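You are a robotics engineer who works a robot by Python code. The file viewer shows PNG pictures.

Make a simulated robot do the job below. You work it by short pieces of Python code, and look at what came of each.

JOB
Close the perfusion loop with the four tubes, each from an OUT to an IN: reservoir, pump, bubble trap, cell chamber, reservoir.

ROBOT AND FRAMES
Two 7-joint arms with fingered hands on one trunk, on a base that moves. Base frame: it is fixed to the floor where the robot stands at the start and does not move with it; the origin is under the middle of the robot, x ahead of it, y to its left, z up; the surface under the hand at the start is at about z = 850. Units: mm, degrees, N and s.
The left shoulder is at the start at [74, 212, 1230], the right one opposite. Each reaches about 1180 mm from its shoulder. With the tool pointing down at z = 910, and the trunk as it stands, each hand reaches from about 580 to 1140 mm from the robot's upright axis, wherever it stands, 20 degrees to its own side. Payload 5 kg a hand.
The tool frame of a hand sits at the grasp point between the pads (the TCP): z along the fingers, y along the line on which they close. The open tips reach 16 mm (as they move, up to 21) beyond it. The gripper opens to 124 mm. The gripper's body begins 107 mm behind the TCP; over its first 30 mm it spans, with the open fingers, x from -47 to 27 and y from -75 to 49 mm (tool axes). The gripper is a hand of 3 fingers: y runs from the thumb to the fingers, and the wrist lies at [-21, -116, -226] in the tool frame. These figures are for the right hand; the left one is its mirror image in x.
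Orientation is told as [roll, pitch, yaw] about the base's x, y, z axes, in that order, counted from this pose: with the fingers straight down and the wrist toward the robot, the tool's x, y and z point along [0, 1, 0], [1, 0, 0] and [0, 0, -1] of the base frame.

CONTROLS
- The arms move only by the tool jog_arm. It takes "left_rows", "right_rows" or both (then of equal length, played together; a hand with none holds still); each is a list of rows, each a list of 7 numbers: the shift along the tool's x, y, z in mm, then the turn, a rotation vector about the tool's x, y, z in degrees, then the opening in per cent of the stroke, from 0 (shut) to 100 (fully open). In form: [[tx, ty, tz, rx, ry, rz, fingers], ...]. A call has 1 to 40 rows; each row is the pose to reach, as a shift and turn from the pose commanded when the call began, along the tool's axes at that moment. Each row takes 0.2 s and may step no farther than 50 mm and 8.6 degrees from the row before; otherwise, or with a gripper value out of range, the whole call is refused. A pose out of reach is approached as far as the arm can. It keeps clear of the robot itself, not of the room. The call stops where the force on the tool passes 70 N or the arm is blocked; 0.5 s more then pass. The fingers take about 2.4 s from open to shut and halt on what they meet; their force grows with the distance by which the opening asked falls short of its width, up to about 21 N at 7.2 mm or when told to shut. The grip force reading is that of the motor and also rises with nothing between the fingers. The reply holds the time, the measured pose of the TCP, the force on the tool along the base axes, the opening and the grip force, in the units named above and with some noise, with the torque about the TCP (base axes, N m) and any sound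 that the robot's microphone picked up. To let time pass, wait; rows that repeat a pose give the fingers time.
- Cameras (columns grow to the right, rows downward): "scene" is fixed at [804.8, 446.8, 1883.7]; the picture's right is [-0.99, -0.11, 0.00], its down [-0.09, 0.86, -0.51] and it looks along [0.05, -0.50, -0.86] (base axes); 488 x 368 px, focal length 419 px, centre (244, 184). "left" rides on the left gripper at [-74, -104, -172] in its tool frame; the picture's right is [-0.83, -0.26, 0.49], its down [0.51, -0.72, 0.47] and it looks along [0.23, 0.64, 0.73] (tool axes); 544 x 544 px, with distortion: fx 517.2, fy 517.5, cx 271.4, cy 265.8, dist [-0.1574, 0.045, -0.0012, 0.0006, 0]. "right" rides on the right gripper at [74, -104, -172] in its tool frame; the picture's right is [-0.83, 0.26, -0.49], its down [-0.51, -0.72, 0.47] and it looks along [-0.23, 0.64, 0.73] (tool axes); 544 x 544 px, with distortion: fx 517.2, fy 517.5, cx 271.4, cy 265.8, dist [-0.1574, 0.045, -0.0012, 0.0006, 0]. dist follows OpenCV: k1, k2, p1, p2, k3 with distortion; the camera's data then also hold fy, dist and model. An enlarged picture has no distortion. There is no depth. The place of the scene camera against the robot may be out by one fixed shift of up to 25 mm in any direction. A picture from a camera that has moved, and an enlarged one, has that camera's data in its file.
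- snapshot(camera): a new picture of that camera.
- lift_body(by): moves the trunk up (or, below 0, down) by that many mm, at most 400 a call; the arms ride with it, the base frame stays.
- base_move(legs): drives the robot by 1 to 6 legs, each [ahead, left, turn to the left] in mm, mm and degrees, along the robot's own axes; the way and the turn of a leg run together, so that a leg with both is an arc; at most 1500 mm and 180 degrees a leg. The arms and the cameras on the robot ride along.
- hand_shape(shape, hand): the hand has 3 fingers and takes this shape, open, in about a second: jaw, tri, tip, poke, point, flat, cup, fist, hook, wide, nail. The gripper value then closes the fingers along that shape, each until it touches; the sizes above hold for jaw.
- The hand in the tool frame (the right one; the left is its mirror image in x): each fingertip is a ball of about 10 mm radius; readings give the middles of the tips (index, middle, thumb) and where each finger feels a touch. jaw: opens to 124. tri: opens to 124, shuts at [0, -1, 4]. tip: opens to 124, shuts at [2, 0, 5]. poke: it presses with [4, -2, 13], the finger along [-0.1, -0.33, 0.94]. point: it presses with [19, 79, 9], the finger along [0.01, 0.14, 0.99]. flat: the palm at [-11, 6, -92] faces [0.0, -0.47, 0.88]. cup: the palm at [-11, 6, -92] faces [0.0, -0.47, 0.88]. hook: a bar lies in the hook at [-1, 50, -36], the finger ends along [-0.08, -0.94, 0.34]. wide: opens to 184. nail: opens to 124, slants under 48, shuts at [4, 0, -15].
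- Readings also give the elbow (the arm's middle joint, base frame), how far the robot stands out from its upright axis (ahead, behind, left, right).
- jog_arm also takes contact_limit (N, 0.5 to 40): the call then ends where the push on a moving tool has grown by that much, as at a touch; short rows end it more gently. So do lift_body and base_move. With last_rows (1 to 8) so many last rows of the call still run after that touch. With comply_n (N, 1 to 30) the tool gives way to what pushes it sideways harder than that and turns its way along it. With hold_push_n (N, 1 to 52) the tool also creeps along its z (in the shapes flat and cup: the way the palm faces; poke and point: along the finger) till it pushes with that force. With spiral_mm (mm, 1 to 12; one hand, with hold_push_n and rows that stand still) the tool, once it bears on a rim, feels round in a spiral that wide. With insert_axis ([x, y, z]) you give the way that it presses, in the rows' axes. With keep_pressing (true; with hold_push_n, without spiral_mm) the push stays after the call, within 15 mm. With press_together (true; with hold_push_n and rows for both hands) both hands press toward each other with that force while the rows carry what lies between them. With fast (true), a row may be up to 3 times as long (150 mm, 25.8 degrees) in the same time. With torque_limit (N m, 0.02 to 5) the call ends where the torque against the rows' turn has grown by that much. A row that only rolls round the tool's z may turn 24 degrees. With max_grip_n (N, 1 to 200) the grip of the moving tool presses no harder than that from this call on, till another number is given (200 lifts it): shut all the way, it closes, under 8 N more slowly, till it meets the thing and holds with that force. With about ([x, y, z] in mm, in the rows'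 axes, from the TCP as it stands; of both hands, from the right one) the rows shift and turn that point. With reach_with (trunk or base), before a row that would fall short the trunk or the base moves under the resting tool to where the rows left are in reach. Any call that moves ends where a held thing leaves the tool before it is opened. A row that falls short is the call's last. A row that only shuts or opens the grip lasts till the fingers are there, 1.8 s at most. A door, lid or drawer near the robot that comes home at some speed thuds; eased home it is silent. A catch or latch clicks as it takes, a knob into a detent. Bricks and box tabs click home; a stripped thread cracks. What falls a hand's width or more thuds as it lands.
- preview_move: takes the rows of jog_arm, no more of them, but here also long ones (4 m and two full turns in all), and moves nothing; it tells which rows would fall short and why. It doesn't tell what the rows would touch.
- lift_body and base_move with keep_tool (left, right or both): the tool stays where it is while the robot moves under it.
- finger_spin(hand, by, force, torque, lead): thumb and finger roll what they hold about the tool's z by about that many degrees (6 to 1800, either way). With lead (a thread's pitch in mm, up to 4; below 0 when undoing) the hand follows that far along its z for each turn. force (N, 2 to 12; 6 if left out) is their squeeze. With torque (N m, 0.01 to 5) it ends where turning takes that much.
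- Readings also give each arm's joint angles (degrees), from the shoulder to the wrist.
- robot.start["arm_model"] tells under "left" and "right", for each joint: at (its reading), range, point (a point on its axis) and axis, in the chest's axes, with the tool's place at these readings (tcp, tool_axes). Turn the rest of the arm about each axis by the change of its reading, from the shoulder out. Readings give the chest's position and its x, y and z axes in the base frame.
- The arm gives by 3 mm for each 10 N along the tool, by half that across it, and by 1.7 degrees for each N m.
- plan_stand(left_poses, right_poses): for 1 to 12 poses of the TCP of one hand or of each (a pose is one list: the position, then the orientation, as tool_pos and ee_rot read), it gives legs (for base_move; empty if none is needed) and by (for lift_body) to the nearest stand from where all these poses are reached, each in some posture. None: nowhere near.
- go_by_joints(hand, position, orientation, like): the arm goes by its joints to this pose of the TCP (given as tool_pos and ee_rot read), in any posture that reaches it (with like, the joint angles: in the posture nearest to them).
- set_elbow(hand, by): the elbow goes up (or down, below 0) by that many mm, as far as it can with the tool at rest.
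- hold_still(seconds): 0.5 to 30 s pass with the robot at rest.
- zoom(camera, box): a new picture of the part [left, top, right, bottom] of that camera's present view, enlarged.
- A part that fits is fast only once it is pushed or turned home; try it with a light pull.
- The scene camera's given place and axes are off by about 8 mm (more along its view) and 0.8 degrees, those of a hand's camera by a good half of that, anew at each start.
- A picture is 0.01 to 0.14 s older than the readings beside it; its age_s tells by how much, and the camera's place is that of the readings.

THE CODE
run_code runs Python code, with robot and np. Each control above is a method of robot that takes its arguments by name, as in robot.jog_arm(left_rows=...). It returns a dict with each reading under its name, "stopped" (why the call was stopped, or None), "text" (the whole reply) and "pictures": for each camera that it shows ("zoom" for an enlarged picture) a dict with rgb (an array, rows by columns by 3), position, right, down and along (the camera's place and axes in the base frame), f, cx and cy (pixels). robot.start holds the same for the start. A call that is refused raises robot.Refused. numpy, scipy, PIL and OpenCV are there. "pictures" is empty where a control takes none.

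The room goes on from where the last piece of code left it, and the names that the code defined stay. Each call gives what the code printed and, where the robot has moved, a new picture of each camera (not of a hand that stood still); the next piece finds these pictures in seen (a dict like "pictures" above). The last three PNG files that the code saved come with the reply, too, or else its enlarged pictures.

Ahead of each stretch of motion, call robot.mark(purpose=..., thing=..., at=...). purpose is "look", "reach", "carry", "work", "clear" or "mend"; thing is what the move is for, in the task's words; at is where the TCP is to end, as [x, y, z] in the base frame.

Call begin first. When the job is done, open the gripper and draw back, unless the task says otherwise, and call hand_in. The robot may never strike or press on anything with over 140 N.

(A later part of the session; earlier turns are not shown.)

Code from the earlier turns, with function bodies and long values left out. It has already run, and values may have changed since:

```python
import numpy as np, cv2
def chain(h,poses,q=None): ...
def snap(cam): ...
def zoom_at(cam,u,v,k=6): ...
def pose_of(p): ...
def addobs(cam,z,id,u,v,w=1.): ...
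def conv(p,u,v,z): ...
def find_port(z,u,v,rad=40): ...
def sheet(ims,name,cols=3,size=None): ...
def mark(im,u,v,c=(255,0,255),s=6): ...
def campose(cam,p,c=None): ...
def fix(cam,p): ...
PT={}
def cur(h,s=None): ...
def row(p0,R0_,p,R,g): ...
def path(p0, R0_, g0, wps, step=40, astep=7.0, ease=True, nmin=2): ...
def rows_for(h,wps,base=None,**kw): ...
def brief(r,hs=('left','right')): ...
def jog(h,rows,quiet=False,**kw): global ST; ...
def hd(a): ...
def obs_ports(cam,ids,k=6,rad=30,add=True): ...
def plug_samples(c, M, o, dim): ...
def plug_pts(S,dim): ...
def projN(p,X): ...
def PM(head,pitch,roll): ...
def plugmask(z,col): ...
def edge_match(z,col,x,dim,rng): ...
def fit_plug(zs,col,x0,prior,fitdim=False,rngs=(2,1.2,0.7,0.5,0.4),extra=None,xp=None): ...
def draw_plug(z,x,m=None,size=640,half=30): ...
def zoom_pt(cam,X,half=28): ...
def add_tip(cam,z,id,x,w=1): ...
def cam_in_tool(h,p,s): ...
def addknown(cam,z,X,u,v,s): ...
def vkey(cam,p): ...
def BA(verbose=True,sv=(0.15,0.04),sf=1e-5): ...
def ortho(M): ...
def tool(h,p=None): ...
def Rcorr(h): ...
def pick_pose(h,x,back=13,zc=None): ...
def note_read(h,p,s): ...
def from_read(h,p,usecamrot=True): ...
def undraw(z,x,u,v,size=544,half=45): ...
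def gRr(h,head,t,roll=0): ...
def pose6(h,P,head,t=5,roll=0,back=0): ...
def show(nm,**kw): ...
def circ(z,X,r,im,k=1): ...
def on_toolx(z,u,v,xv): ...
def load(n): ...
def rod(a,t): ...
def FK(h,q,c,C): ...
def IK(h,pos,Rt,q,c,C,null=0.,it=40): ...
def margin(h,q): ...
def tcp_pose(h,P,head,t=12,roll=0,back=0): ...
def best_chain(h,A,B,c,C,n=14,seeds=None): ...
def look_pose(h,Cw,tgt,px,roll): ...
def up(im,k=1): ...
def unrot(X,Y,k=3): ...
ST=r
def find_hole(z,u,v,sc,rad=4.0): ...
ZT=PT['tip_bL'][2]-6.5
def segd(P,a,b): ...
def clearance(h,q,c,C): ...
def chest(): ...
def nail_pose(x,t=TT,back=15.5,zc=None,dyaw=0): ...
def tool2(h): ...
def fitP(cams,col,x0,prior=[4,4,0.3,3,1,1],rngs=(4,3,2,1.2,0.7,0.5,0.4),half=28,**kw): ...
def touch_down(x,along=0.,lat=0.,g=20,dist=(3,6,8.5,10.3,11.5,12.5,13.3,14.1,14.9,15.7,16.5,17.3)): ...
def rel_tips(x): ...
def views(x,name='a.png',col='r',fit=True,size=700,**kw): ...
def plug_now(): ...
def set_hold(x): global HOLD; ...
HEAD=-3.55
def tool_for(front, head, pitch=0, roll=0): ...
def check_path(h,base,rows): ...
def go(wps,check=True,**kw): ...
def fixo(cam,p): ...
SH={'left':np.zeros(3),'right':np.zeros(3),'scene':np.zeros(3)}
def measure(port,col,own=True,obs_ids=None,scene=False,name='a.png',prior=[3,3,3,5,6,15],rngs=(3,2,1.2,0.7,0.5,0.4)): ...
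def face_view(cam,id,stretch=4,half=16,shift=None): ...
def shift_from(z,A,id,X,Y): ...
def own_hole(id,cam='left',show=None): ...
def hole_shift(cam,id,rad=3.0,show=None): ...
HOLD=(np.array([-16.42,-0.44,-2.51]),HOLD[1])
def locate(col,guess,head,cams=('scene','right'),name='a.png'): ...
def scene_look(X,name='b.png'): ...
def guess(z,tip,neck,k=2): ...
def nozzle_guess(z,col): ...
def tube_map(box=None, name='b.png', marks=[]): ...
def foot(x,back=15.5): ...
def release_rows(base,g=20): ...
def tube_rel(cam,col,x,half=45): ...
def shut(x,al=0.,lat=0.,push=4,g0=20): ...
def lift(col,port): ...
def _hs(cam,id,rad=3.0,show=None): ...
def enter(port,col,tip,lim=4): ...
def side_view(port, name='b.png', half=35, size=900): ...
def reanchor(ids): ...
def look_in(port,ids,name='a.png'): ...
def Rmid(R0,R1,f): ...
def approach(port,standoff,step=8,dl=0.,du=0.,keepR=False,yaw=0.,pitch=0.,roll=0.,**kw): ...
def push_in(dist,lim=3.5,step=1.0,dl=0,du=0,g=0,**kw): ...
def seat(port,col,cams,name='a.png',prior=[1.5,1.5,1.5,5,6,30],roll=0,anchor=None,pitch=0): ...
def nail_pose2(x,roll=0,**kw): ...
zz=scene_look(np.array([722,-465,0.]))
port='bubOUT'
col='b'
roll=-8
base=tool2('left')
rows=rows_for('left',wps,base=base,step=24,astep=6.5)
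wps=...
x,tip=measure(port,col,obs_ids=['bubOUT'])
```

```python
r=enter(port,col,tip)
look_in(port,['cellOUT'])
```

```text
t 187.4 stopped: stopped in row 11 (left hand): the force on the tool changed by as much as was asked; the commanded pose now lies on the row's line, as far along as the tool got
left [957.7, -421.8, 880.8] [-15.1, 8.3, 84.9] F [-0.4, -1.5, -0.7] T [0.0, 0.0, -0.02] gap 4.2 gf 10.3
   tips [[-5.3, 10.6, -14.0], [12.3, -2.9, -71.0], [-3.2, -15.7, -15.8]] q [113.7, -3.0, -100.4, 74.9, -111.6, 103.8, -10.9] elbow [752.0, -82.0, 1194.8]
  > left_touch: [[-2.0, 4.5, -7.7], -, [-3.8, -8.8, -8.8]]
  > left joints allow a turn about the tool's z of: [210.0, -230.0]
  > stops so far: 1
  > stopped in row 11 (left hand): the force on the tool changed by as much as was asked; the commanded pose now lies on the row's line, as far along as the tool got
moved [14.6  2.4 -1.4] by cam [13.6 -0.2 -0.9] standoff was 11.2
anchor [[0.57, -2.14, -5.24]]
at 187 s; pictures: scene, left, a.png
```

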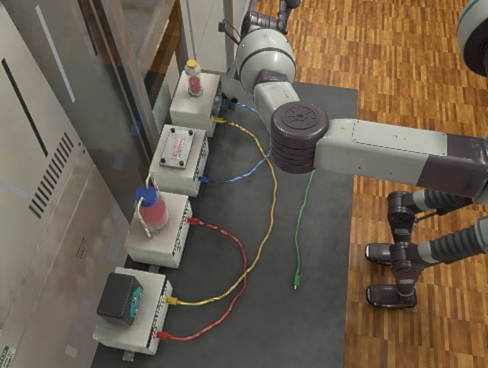

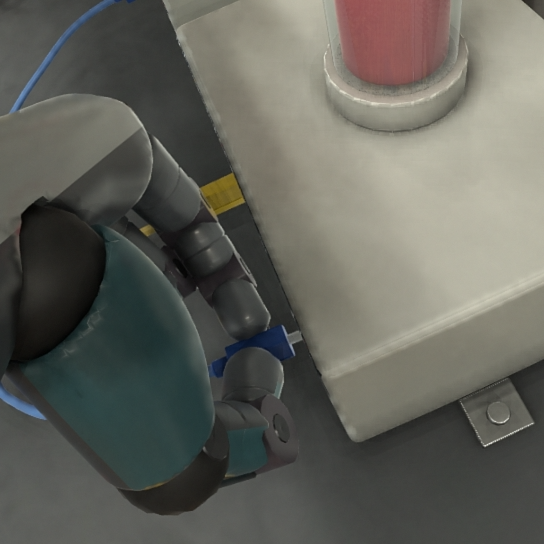

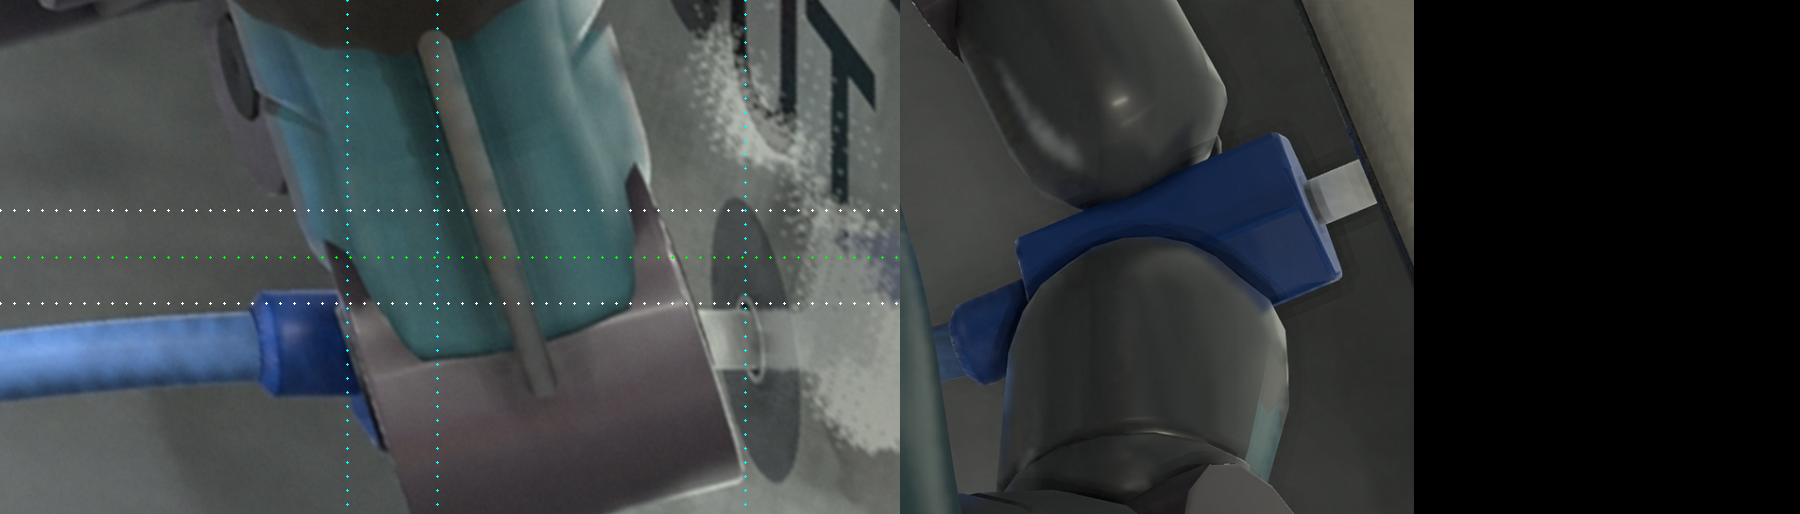

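```python
SH['right']=np.array([0.82,-0.32,0.06])
def look2(port,name='a.png'):
    im=side_view(port,None); zl=zoom_at('left',255,350,5); sheet([im,cv2.resize(zl['rgb'],(514,514))],name,2)
r=push_in(13,lim=15,step=1.3,du=1.0,dl=-0.3,max_grip_n=21)
look2(port)
```

```text
t 190.3 stopped: stopped in row 10 (left hand): the force on the tool changed by as much as was asked; the commanded pose now lies on the row's line, as far along as the tool got
left [965.8, -423.1, 881.5] [-15.1, 8.3, 84.8] F [-4.3, -2.0, -1.6] T [0.03, -0.05, -0.01] gap 2.9 gf 21.5
   tips [[-5.3, 10.6, -14.0], [12.3, -2.9, -71.0], [-3.3, -14.8, -15.9]] q [111.6, -3.1, -97.4, 73.4, -114.9, 105.6, -12.9] elbow [751.3, -82.5, 1175.0]
  > left_touch: [[-4.2, 3.6, -7.7], -, [-3.6, -8.1, -9.0]]
  > left joints allow a turn about the tool's z of: [210.0, -230.0]
  > heard: snap
  > stops so far: 1
  > stopped in row 10 (left hand): the force on the tool changed by as much as was asked; the commanded pose now lies on the row's line, as far along as the tool got
moved [ 8.2 -0.8  0.7] by cam [ 8.9 -0.9  0.6]
at 190 s; pictures: scene, left, a.png
```

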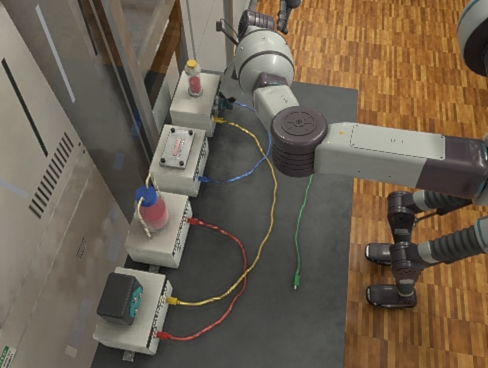

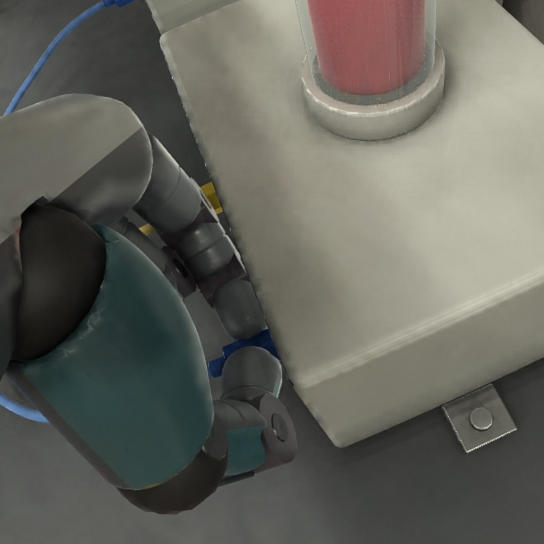

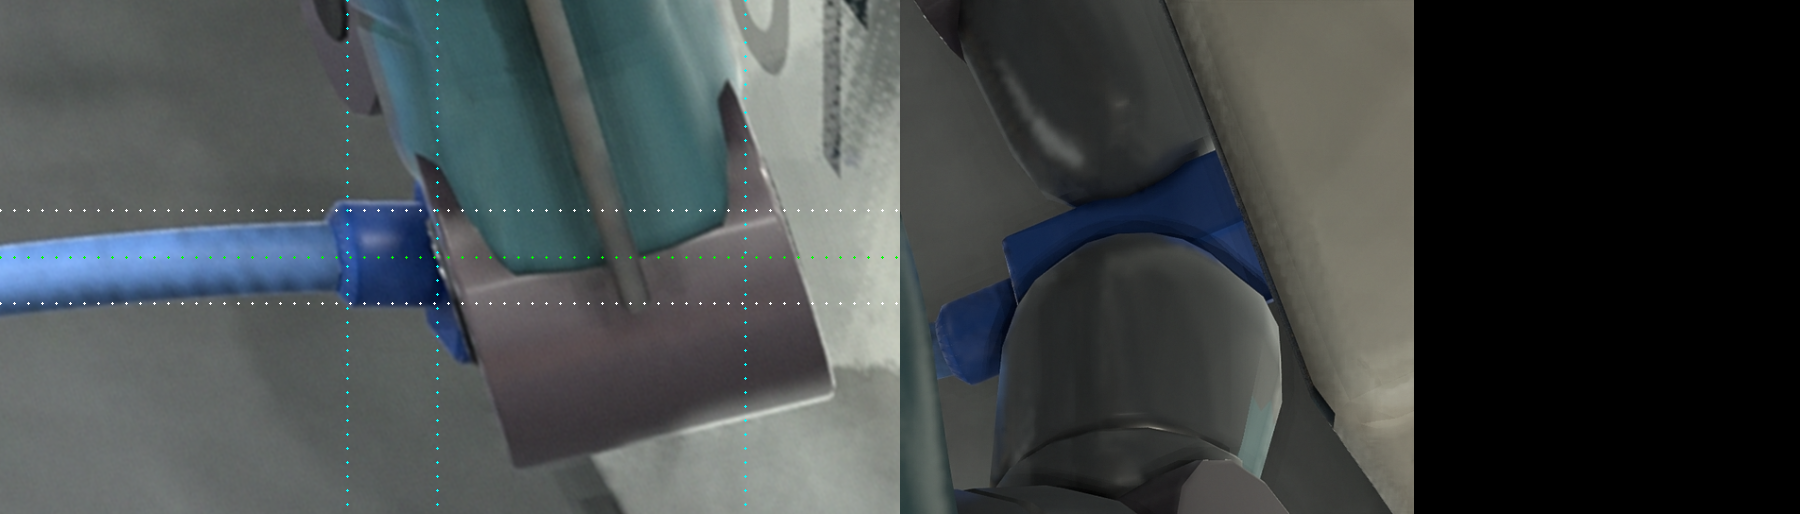

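```python
r=push_in(-4.8,lim=None,step=1.4,dl=-0.3)
look2(port)
```

```text
t 191.3 stopped: None
left [964.7, -423.7, 880.7] [-15.1, 8.3, 84.9] F [3.6, -2.8, 1.1] T [0.05, 0.06, -0.05] gap 2.8 gf 21.2
   tips [[-6.1, 9.4, -14.5], [12.3, -2.9, -71.0], [-5.3, -15.7, -16.5]] q [111.6, -3.0, -97.4, 73.8, -114.9, 105.7, -12.6] elbow [751.3, -82.5, 1175.0]
  > left_touch: [[-4.2, 3.5, -6.8], -, [-3.8, -8.6, -8.3]]
  > left joints allow a turn about the tool's z of: [210.0, -230.0]
  > stops so far: 1
moved [-1.1 -0.7 -0.8] by cam [-2.8 -0.4 -0.4]
at 191 s; pictures: scene, a.png
```

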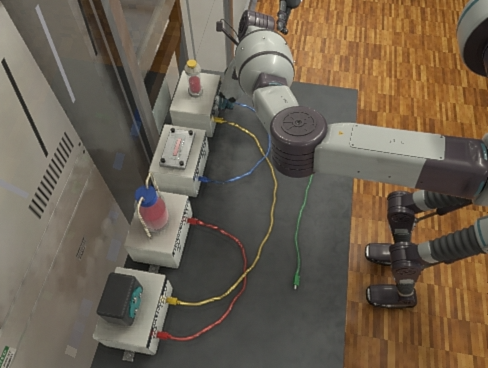

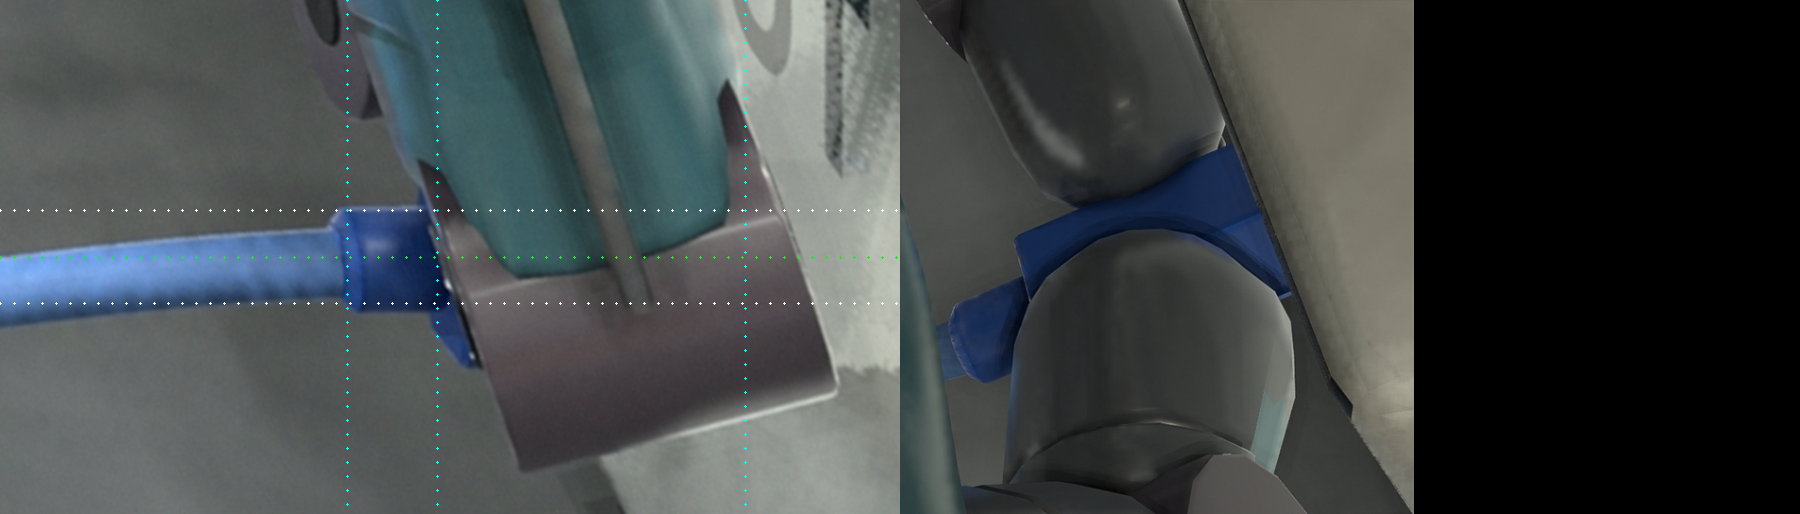

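```python
base=tool2('left'); p0,R=base
robot.mark(purpose='clear',thing='blue tube plug in bubble trap OUT',at=(p0+[-14,0,22]).tolist())
r=jog('left',release_rows(base),max_grip_n=5)
g,h0=nozzle_guess(zz,'g')
XP,sd,ms,rm=fit_plug([zz],'g',np.r_[g,h0,0,0],[6,6,1.0,10,2,3],rngs=(5,4,3,2,1.2,0.7,0.5,0.4)); XP=XP[:6]; print(XP,rm)
sheet([draw_plug(zz,XP,ms[0],600,40)],'a.png',1)
XP[2]=ZT+6.5; XP[4]=0; XP[5]=0
base=tool2('left'); p0,R=base
tcp,Rp=nail_pose2(XP,-1); print(tcp)
wps=[(p0+[-14,0,22],R,20),(p0+[-60,2,55],Rmid(R,Rp,0.1),20),(np.array([790,-400,940]),Rmid(R,Rp,0.6),20),(tcp+[25,0,60],Rmid(R,Rp,0.95),20),(tcp+[1,0,33],Rp,20),(tcp+[0,0,10],Rp,20)]
rows=rows_for('left',wps,base=base,step=36,astep=7); check_path('left',base,rows); print(robot.preview_move(left_rows=rows)['text'])
tube_map(None,'c.png')
```

```text
t 193.8 stopped: None
left [964.0, -422.7, 880.8] [-15.1, 8.3, 84.9] F [-0.3, 0.3, 0.3] T [0.02, 0.02, 0.01] gap 24.6 gf 0.1
   tips [[-5.1, 21.9, -15.2], [13.0, -4.2, -56.8], [-2.6, -22.5, -16.0]] q [111.6, -2.9, -97.4, 74.0, -114.8, 105.7, -12.5] elbow [750.9, -81.6, 1171.8]
  > left_mean force: [0.33, -0.08, 0.19]
  > right_mean force: [-0.25, -0.21, -0.3]
  > left joints allow a turn about the tool's z of: [210.0, -230.0]
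  > stops so far: 1
guess [ 682.7 -384.4  855.1] [ 681.5 -401.6  855.1] -94.2
[ 681.9 -394.5  854.6  -93.6    0.5   -1.1] 0.553175811073953
[ 683.3 -380.1  845.9]
rows 17 clear {'wrist': 124, 'cam': 94, 'bulb': 121, 'flange': 103} margin 6 elbow y max 106 q end [ 117.   19. -115.  133. -149.   78.  -49.]
every row is in reach
left fingertips at the last pose, as now bent (base frame): [[705.0, -381.0, 872.0], [682.0, -349.0, 907.0], [660.0, -376.0, 873.0]]
at 194 s; pictures: scene, left, a.png, c.png
```

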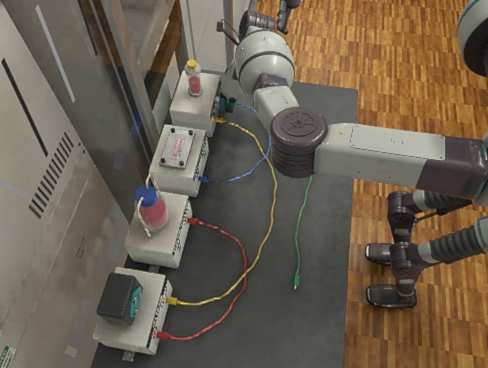

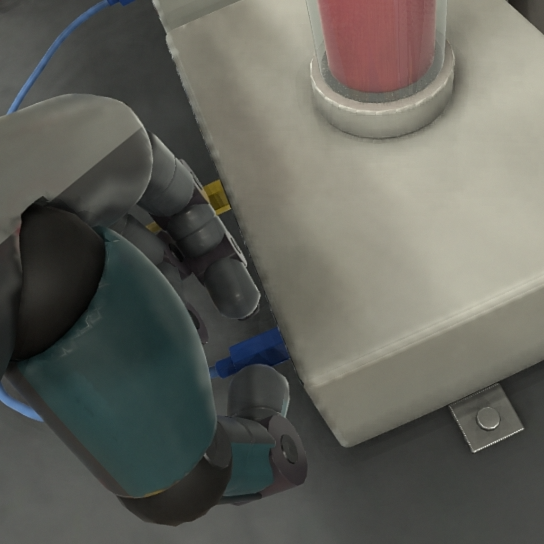

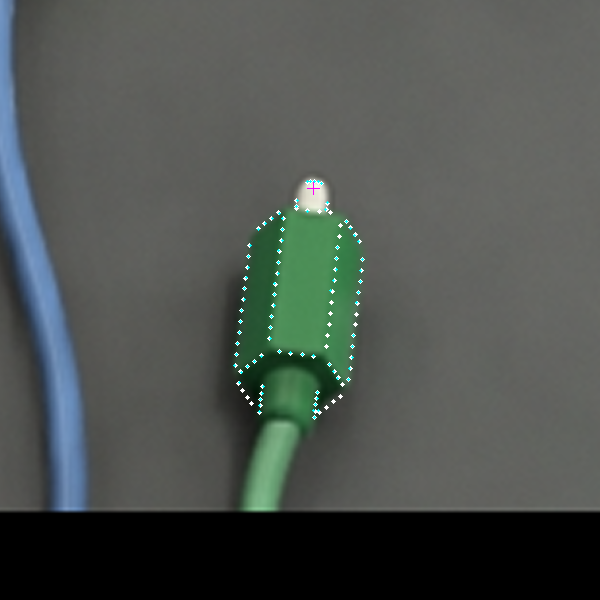

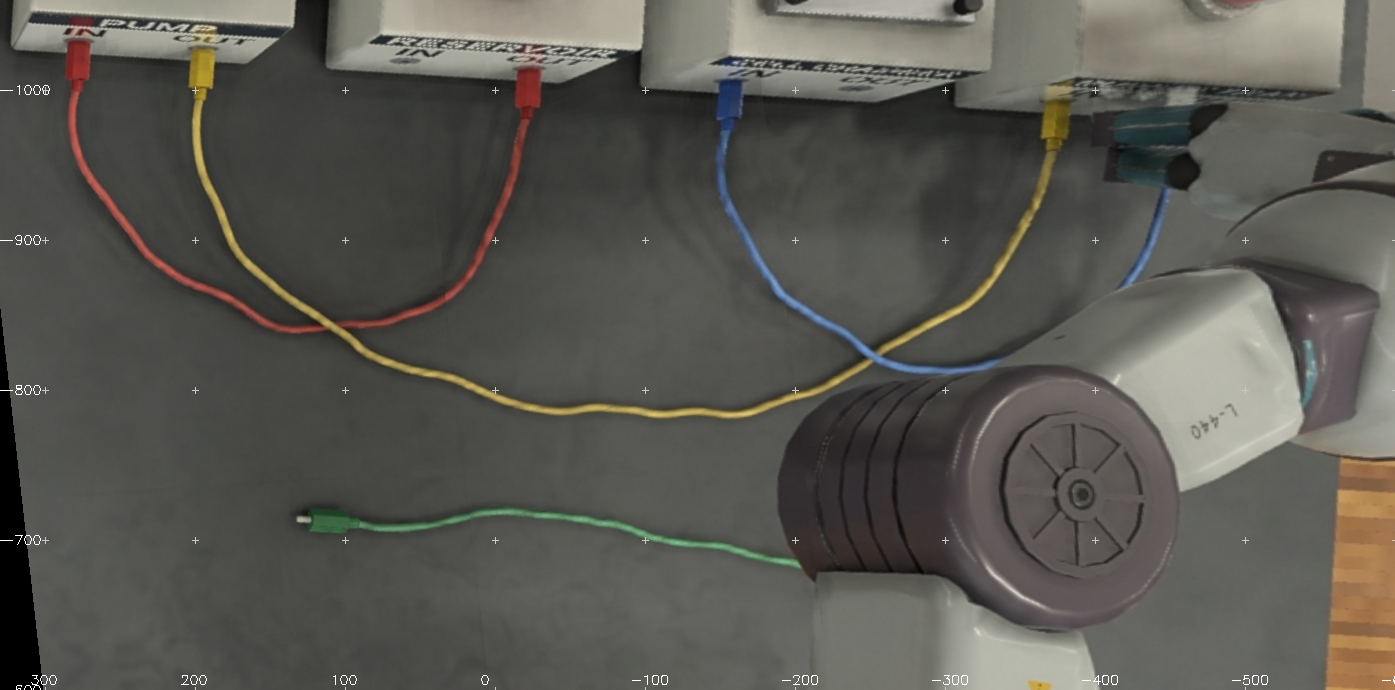

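```python
robot.mark(purpose='reach',thing='green tube plug for cell chamber OUT',at=tcp.tolist())
r=go(wps,step=36,astep=7)
x=views(XP,col='g'); print(x, rel_tips(x))
```

```text
rows 17 clear {'wrist': 124, 'cam': 94, 'bulb': 121, 'flange': 103} margin 6 elbow y max 106 q end [ 117.   19. -115.  133. -149.   78.  -49.]
t 197.5 stopped: None
left [683.0, -380.0, 857.9] [-17.8, 0.9, -3.8] F [-0.4, 1.0, -0.9] T [-0.01, 0.02, 0.0] gap 24.7 gf 0.0
   tips [[-5.1, 21.9, -15.2], [13.0, -4.2, -56.8], [-2.6, -22.5, -16.0]] q [120.6, 16.9, -117.7, 133.3, -148.3, 75.8, -45.5] elbow [744.7, 88.9, 1239.4]
  > left joints allow a turn about the tool's z of: [160.0, -320.0]
  > stops so far: 1
plug [680.3, -394.52, 855.07, -93.26, -0.56, 0.44] sd [0.16, 0.04, 0.27, 0.27, 0.43, 0.45] rm 0.45 [80]
[ 680.3 -394.5  855.1  -93.3   -0.6    0.4] [array([-15.2,  22.6,  17.9]), array([-45.7,  -2.7,  52.1]), array([-18.2, -21.7,  18.5])]
at 197 s; pictures: scene, left, a.png
```

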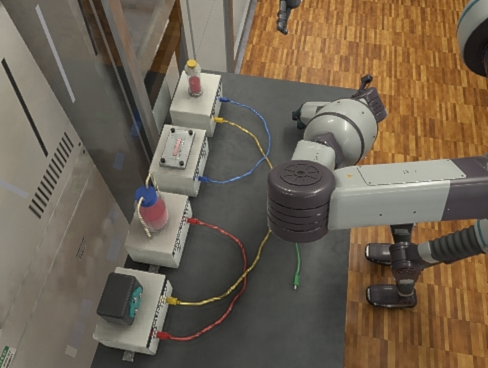

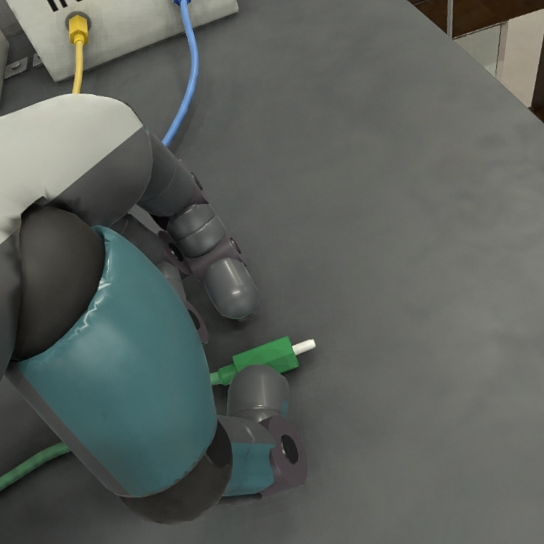

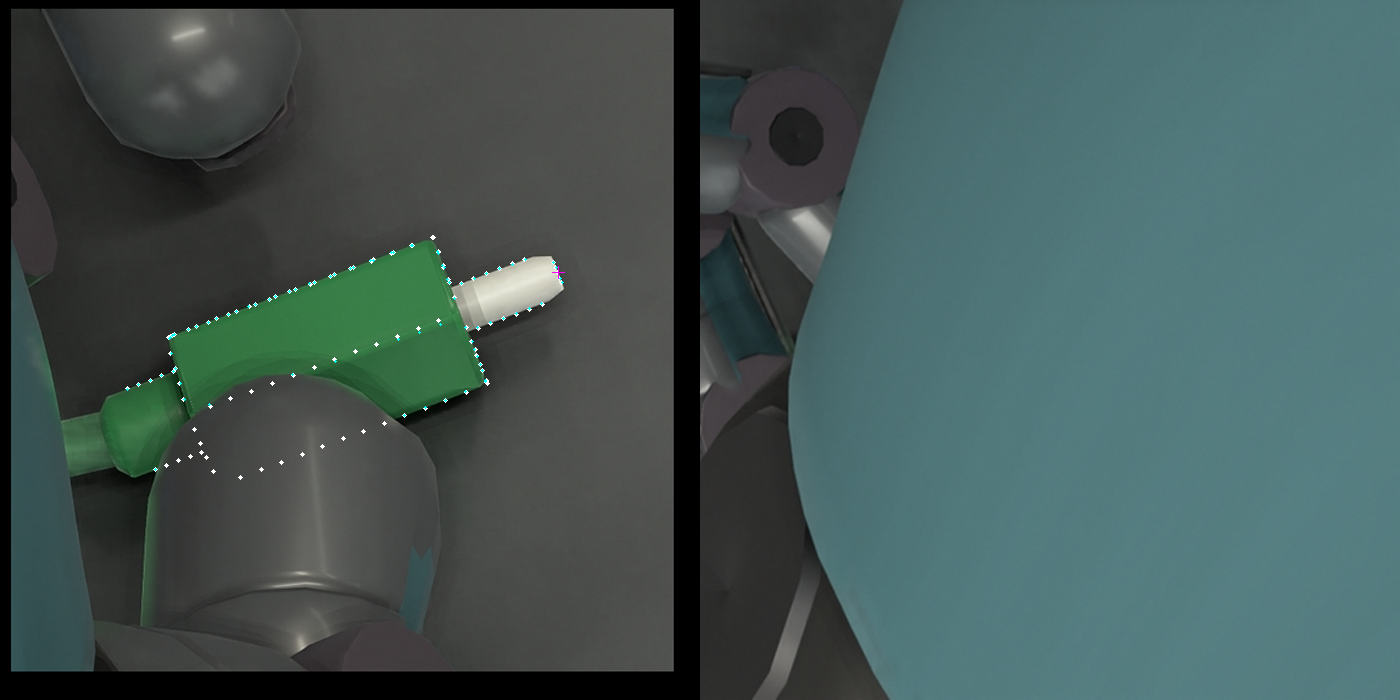

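```python
r=touch_down(x,0.3,0.0,dist=(4,7.5,9.7,11.2,12.2,13.0,13.8,14.6,15.4,16.2,17,17.8))
x=views(x,col='g'); print(x, rel_tips(x))
```

```text
t 199.5 stopped: stopped in row 7 (left hand): the force on the tool changed by as much as was asked; the commanded pose now lies on the row's line, as far along as the tool got
left [681.6, -379.6, 844.7] [-17.8, 0.9, -3.8] F [0.7, -0.1, 0.5] T [0.05, -0.01, -0.02] gap 25.4 gf 0.1
   tips [[-5.1, 21.9, -15.2], [13.0, -4.2, -56.8], [-3.0, -23.3, -17.1]] q [119.5, 16.6, -118.9, 132.5, -150.0, 75.5, -44.9] elbow [746.8, 86.3, 1227.5]
  > left_touch: [-, -, [2.8, -15.0, -6.3]]
  > left joints allow a turn about the tool's z of: [150.0, -280.0]
  > stops so far: 1
  > stopped in row 7 (left hand): the force on the tool changed by as much as was asked; the commanded pose now lies on the row's line, as far along as the tool got
plug [681.51, -394.35, 854.85, -92.86, -1.2, 3.5] sd [0.19, 0.07, 0.31, 0.47, 0.75, 0.41] rm 0.67 [94]
[ 681.5 -394.3  854.9  -92.9   -1.2    3.5] [array([-15.3,  22.4,   5. ]), array([-46.4,  -2.8,  38.8]), array([-18.6, -22.8,   6.8])]
at 199 s; pictures: scene, left, a.png
```

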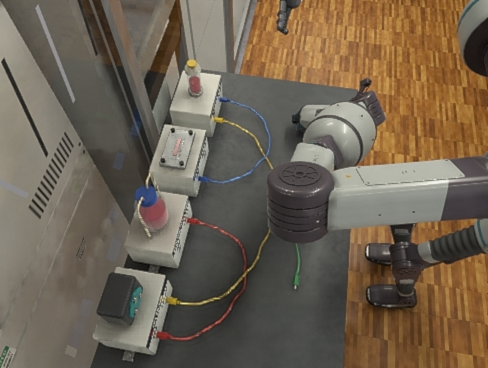

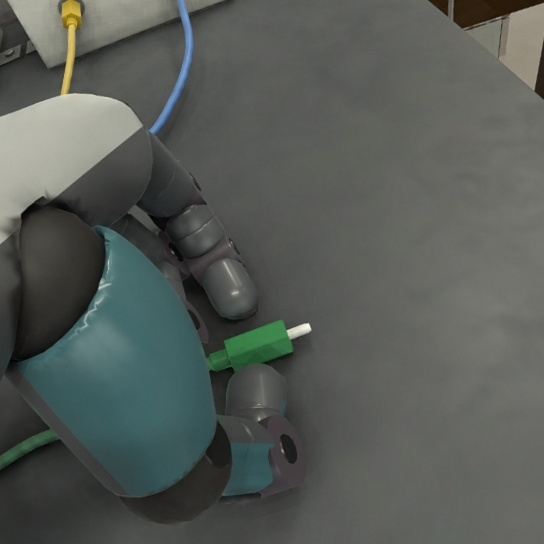

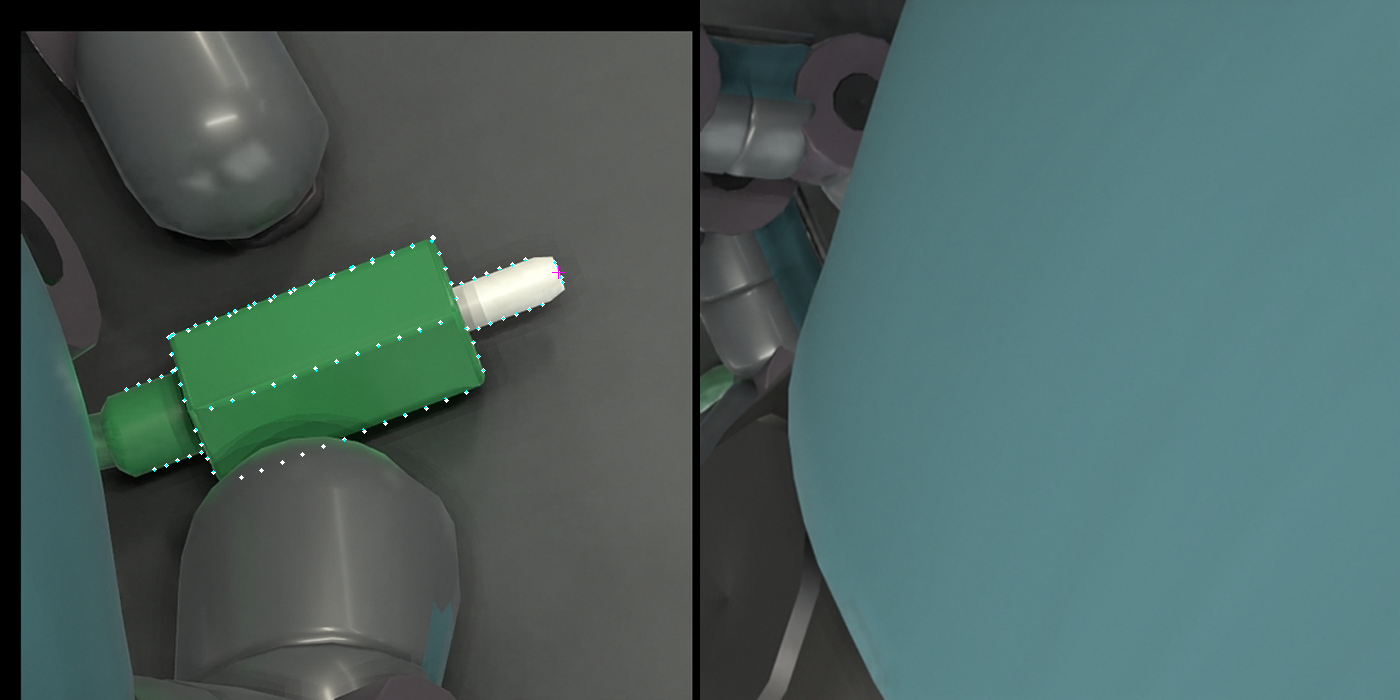

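```python
r=shut(x,0.,0.,push=4,g0=20)
x=views(x,col='g',prior=[3,3,2,6,8,20]); set_hold(x); print(x, rel_tips(x))
```

```text
t 201.2 stopped: None
left [681.3, -379.5, 845.0] [-17.8, 0.8, -3.8] F [-0.5, -0.9, 3.7] T [0.01, 0.0, 0.0] gap 8.9 gf 4.8
   tips [[-5.6, 13.1, -13.4], [13.0, -4.2, -56.8], [-3.5, -17.5, -15.7]] q [119.4, 16.6, -118.9, 132.5, -150.1, 75.5, -44.9] elbow [743.2, 87.5, 1228.3]
  > left_mean force: [-0.36, -0.01, 3.56]
  > left_touch: [[-2.3, 7.4, -9.8], -, [1.0, -8.4, -7.6]]
  > right_mean force: [0.01, -0.05, -0.04]
  > left joints allow a turn about the tool's z of: [150.0, -280.0]
  > stops so far: 1
plug [680.48, -394.43, 854.68, -93.91, -2.89, 2.81] sd [0.3, 0.08, 0.5, 0.62, 1.0, 0.42] rm 0.53 [84]
in tool: front [-18.21, -0.77, -4.55] t_eff 20.8 yaw -0.1
[ 680.5 -394.4  854.7  -93.9   -2.9    2.8] [array([-15. ,  13.9,   3.6]), array([-47.7,  -3. ,  37.8]), array([-17.7, -16.7,   5.4])]
at 201 s; pictures: scene, left, a.png
```

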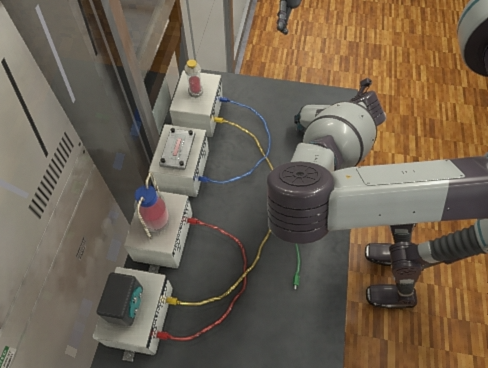

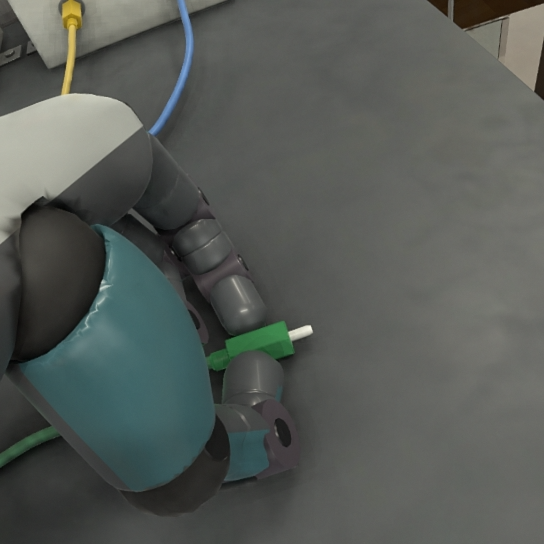

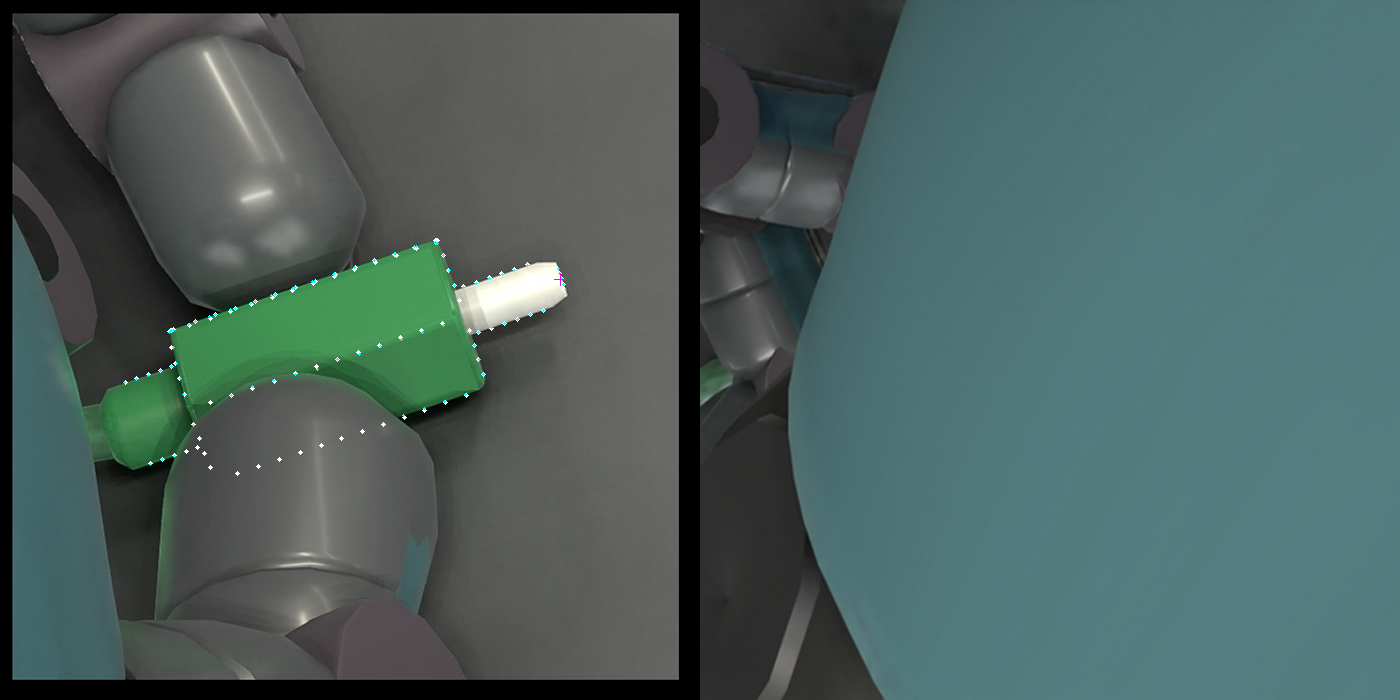

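```python
port='cellOUT'; col='g'
x=lift(col,port); print(x)
roll=-4
pz=16.3-np.degrees(np.arctan2(HOLD[1][2,0],-HOLD[1][0,0])); print('pitch',pz)
wps=[tool_for([760,-385,905],-74,pz+1.5,-2)+(0,),tool_for([848,-330,922],-47,pz+1,-3)+(0,),tool_for([912,-258,916],-19,pz,roll)+(0,),tool_for([940,-220,897],-6,pz,roll)+(0,),tool_for(PT[port]-(9+22)*hd(HEAD)+[0,0,-0.5],HEAD,pz,roll)+(0,)]
base=tool2('left'); rows=rows_for('left',wps,base=base,step=25,astep=6.5); check_path('left',base,rows); print(robot.preview_move(left_rows=rows)['text'])
```

```text
t 202.5 stopped: None
left [682.2, -380.1, 870.4] [-17.8, 0.9, -3.8] F [-0.5, -1.2, -0.7] T [-0.04, -0.02, 0.0] gap 5.4 gf 3.0
   tips [[-6.3, 11.4, -14.6], [12.4, -3.4, -65.7], [-2.8, -16.4, -17.2]] q [121.4, 17.2, -116.9, 133.9, -147.0, 76.0, -45.7] elbow [743.9, 90.6, 1245.0]
  > left_touch: [[-3.5, 4.1, -9.0], -, [-5.6, -9.3, -8.3]]
  > left joints allow a turn about the tool's z of: [160.0, -320.0]
  > stops so far: 1
plug [681.06, -395.78, 879.6, -94.01, 3.89, -2.73] sd [0.84, 0.11, 1.45, 0.61, 0.91, 0.7] rm 0.7 [58]
in tool: front [-18.6, -1.04, -3.83] t_eff 13.8 yaw -0.4
[array([-14.6,  12.4,   7.3]), array([-44.9,  -1.9,  52.7]), array([-18.4, -15.4,   9.4])]
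[ 681.1 -395.8  879.6  -94.     3.9   -2.7]
pitch 2.481903437292848
rows 17 clear {'wrist': 119, 'cam': 71, 'bulb': 176, 'flange': 138} margin 9 elbow y max 111 q end [ 116.   19. -104.   98. -115.  105.   -8.]
every row is in reach
left fingertips at the last pose, as now bent (base frame): [[949.0, -201.0, 893.0], [916.0, -210.0, 938.0], [944.0, -227.0, 897.0]]
at 202 s; pictures: scene, left, a.png
```

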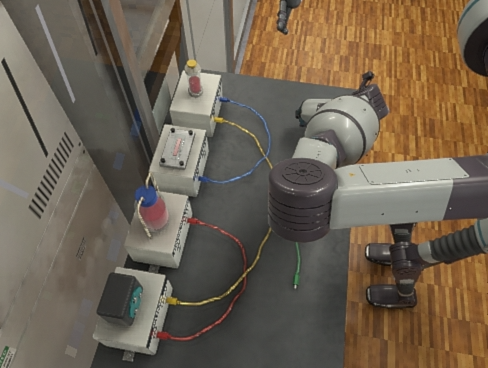

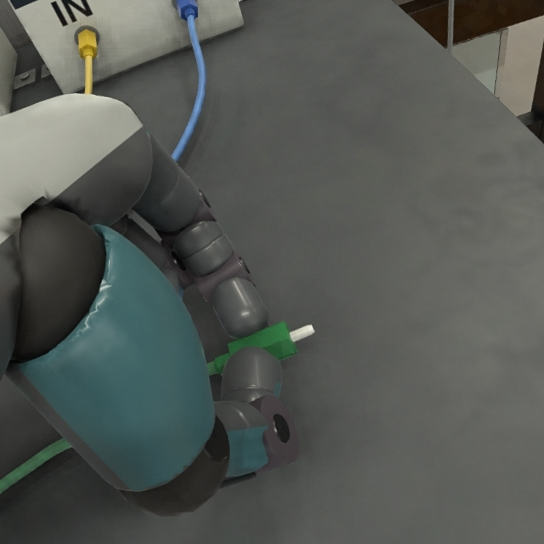

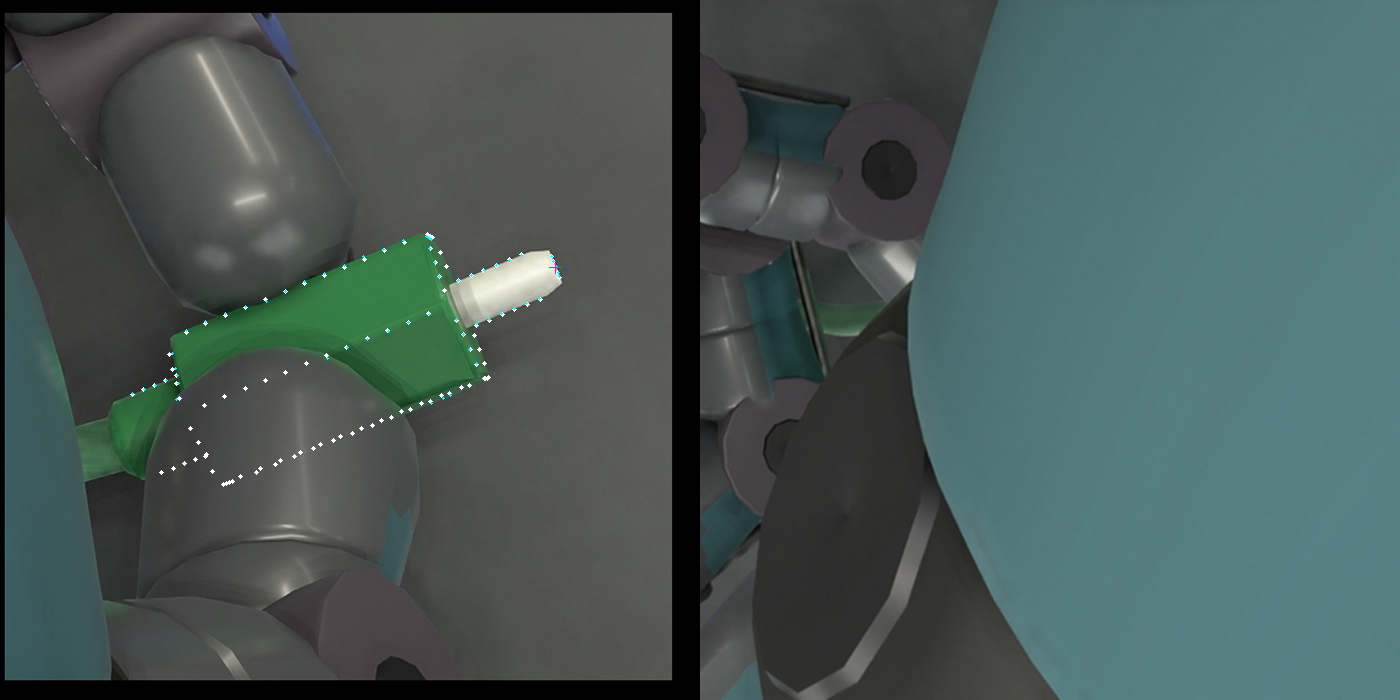

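```python
r=go(wps,step=25,astep=6.5,max_grip_n=10)
x,tip=measure(port,col,obs_ids=['cellOUT'])
```

```text
rows 17 clear {'wrist': 119, 'cam': 71, 'bulb': 176, 'flange': 138} margin 9 elbow y max 111 q end [ 116.   19. -104.   98. -115.  105.   -8.]
t 206.5 stopped: None
left [945.6, -211.6, 877.7] [-16.1, 4.0, 86.4] F [0.1, 0.5, -1.6] T [-0.04, -0.03, 0.02] gap 4.0 gf 4.4
   tips [[-5.6, 10.3, -14.3], [13.6, -3.7, -69.5], [-3.9, -16.0, -15.5]] q [121.6, 17.8, -111.1, 97.6, -109.7, 99.6, -6.4] elbow [747.2, 94.0, 1249.5]
  > left_touch: [[-3.0, 2.7, -8.7], -, [-2.3, -7.7, -9.1]]
  > left joints allow a turn about the tool's z of: [170.0, -200.0]
  > stops so far: 1
obs shifts [([0.99, -0.31, -0.01], np.float64(3.8))]
own shift [1.25, -1.88, -0.74] 0.0
tip (ahead,left,up) from hole [-20.26, -0.01, -0.67] yaw 0.6 pitch 2.5 roll -7.2 sd [0.07, 0.07, 0.09, 0.42, 0.72, 0.56] rm 0.68 [52, 20]
in tool: front [-19.25, -1.74, -3.97] t_eff 13.6 yaw 0.4
at 206 s; pictures: scene, left, a.png
```

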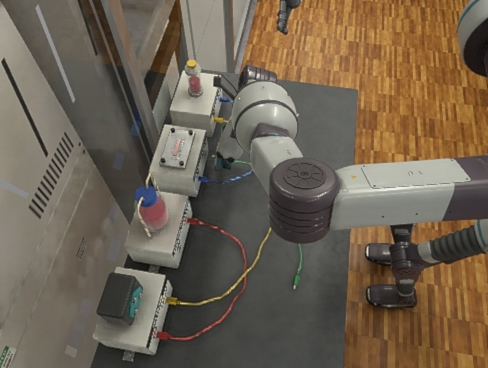

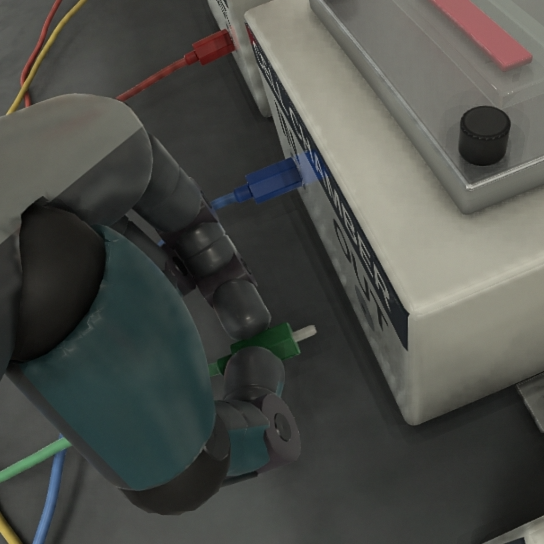

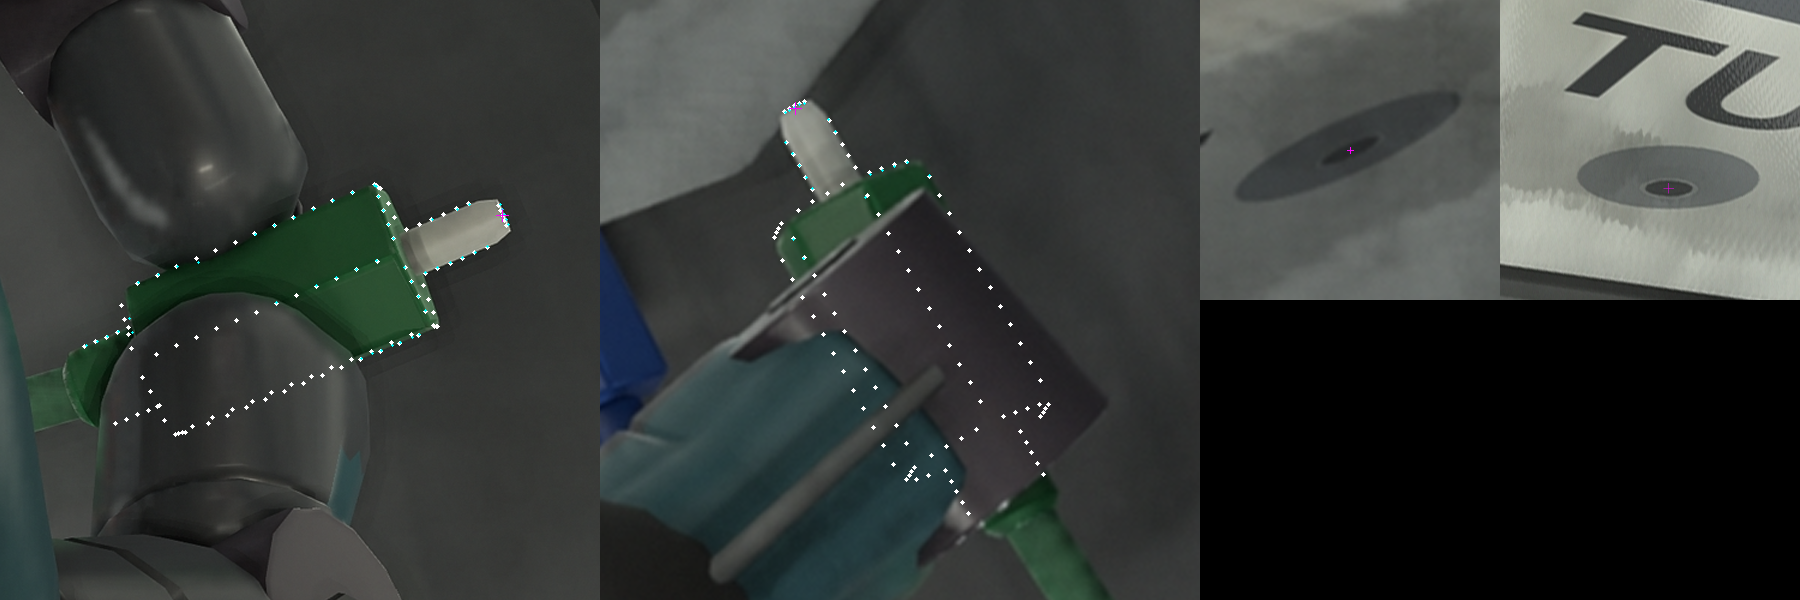

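```python
r=approach(port,11,yaw=0.3,pitch=1.7,roll=-4)
x,tip=measure(port,col,obs_ids=['cellOUT']); side_view(port,'b.png');
p,R_=tool_for(PT[port]+2*hd(HEAD),HEAD,1.5,-4); q,e,P=IK('left',p,R_,np.array(ST['left_joint angles']),*chest()); print(clearance('left',q,*chest()))
```

```text
t 207.7 stopped: None
left [955.9, -212.2, 880.4] [-15.5, 4.1, 86.1] F [0.0, 0.9, -0.2] T [-0.01, -0.06, 0.03] gap 4.2 gf 4.8
   tips [[-6.0, 10.9, -14.4], [13.6, -3.7, -69.5], [-3.9, -16.0, -15.5]] q [122.1, 17.2, -111.5, 95.9, -108.9, 98.7, -8.1] elbow [749.4, 86.9, 1253.0]
  > left_touch: [[-2.5, 3.6, -7.5], -, [-2.2, -8.3, -8.5]]
  > left joints allow a turn about the tool's z of: [170.0, -200.0]
  > stops so far: 1
obs shifts [([0.95, -0.38, -0.22], np.float64(3.3))]
own shift [2.08, -0.12, 0.14] 0.0
tip (ahead,left,up) from hole [-10.69, -1.11, -0.12] yaw 0.0 pitch 2.6 roll -6.7 sd [0.04, 0.06, 0.08, 0.29, 0.37, 0.55] rm 0.59 [56, 22]
in tool: front [-19.29, -1.56, -3.86] t_eff 12.9 yaw 0.1
{'wrist': 89, 'cam': 47, 'bulb': 163, 'flange': 108}
at 208 s; pictures: scene, left, a.png, b.png
```

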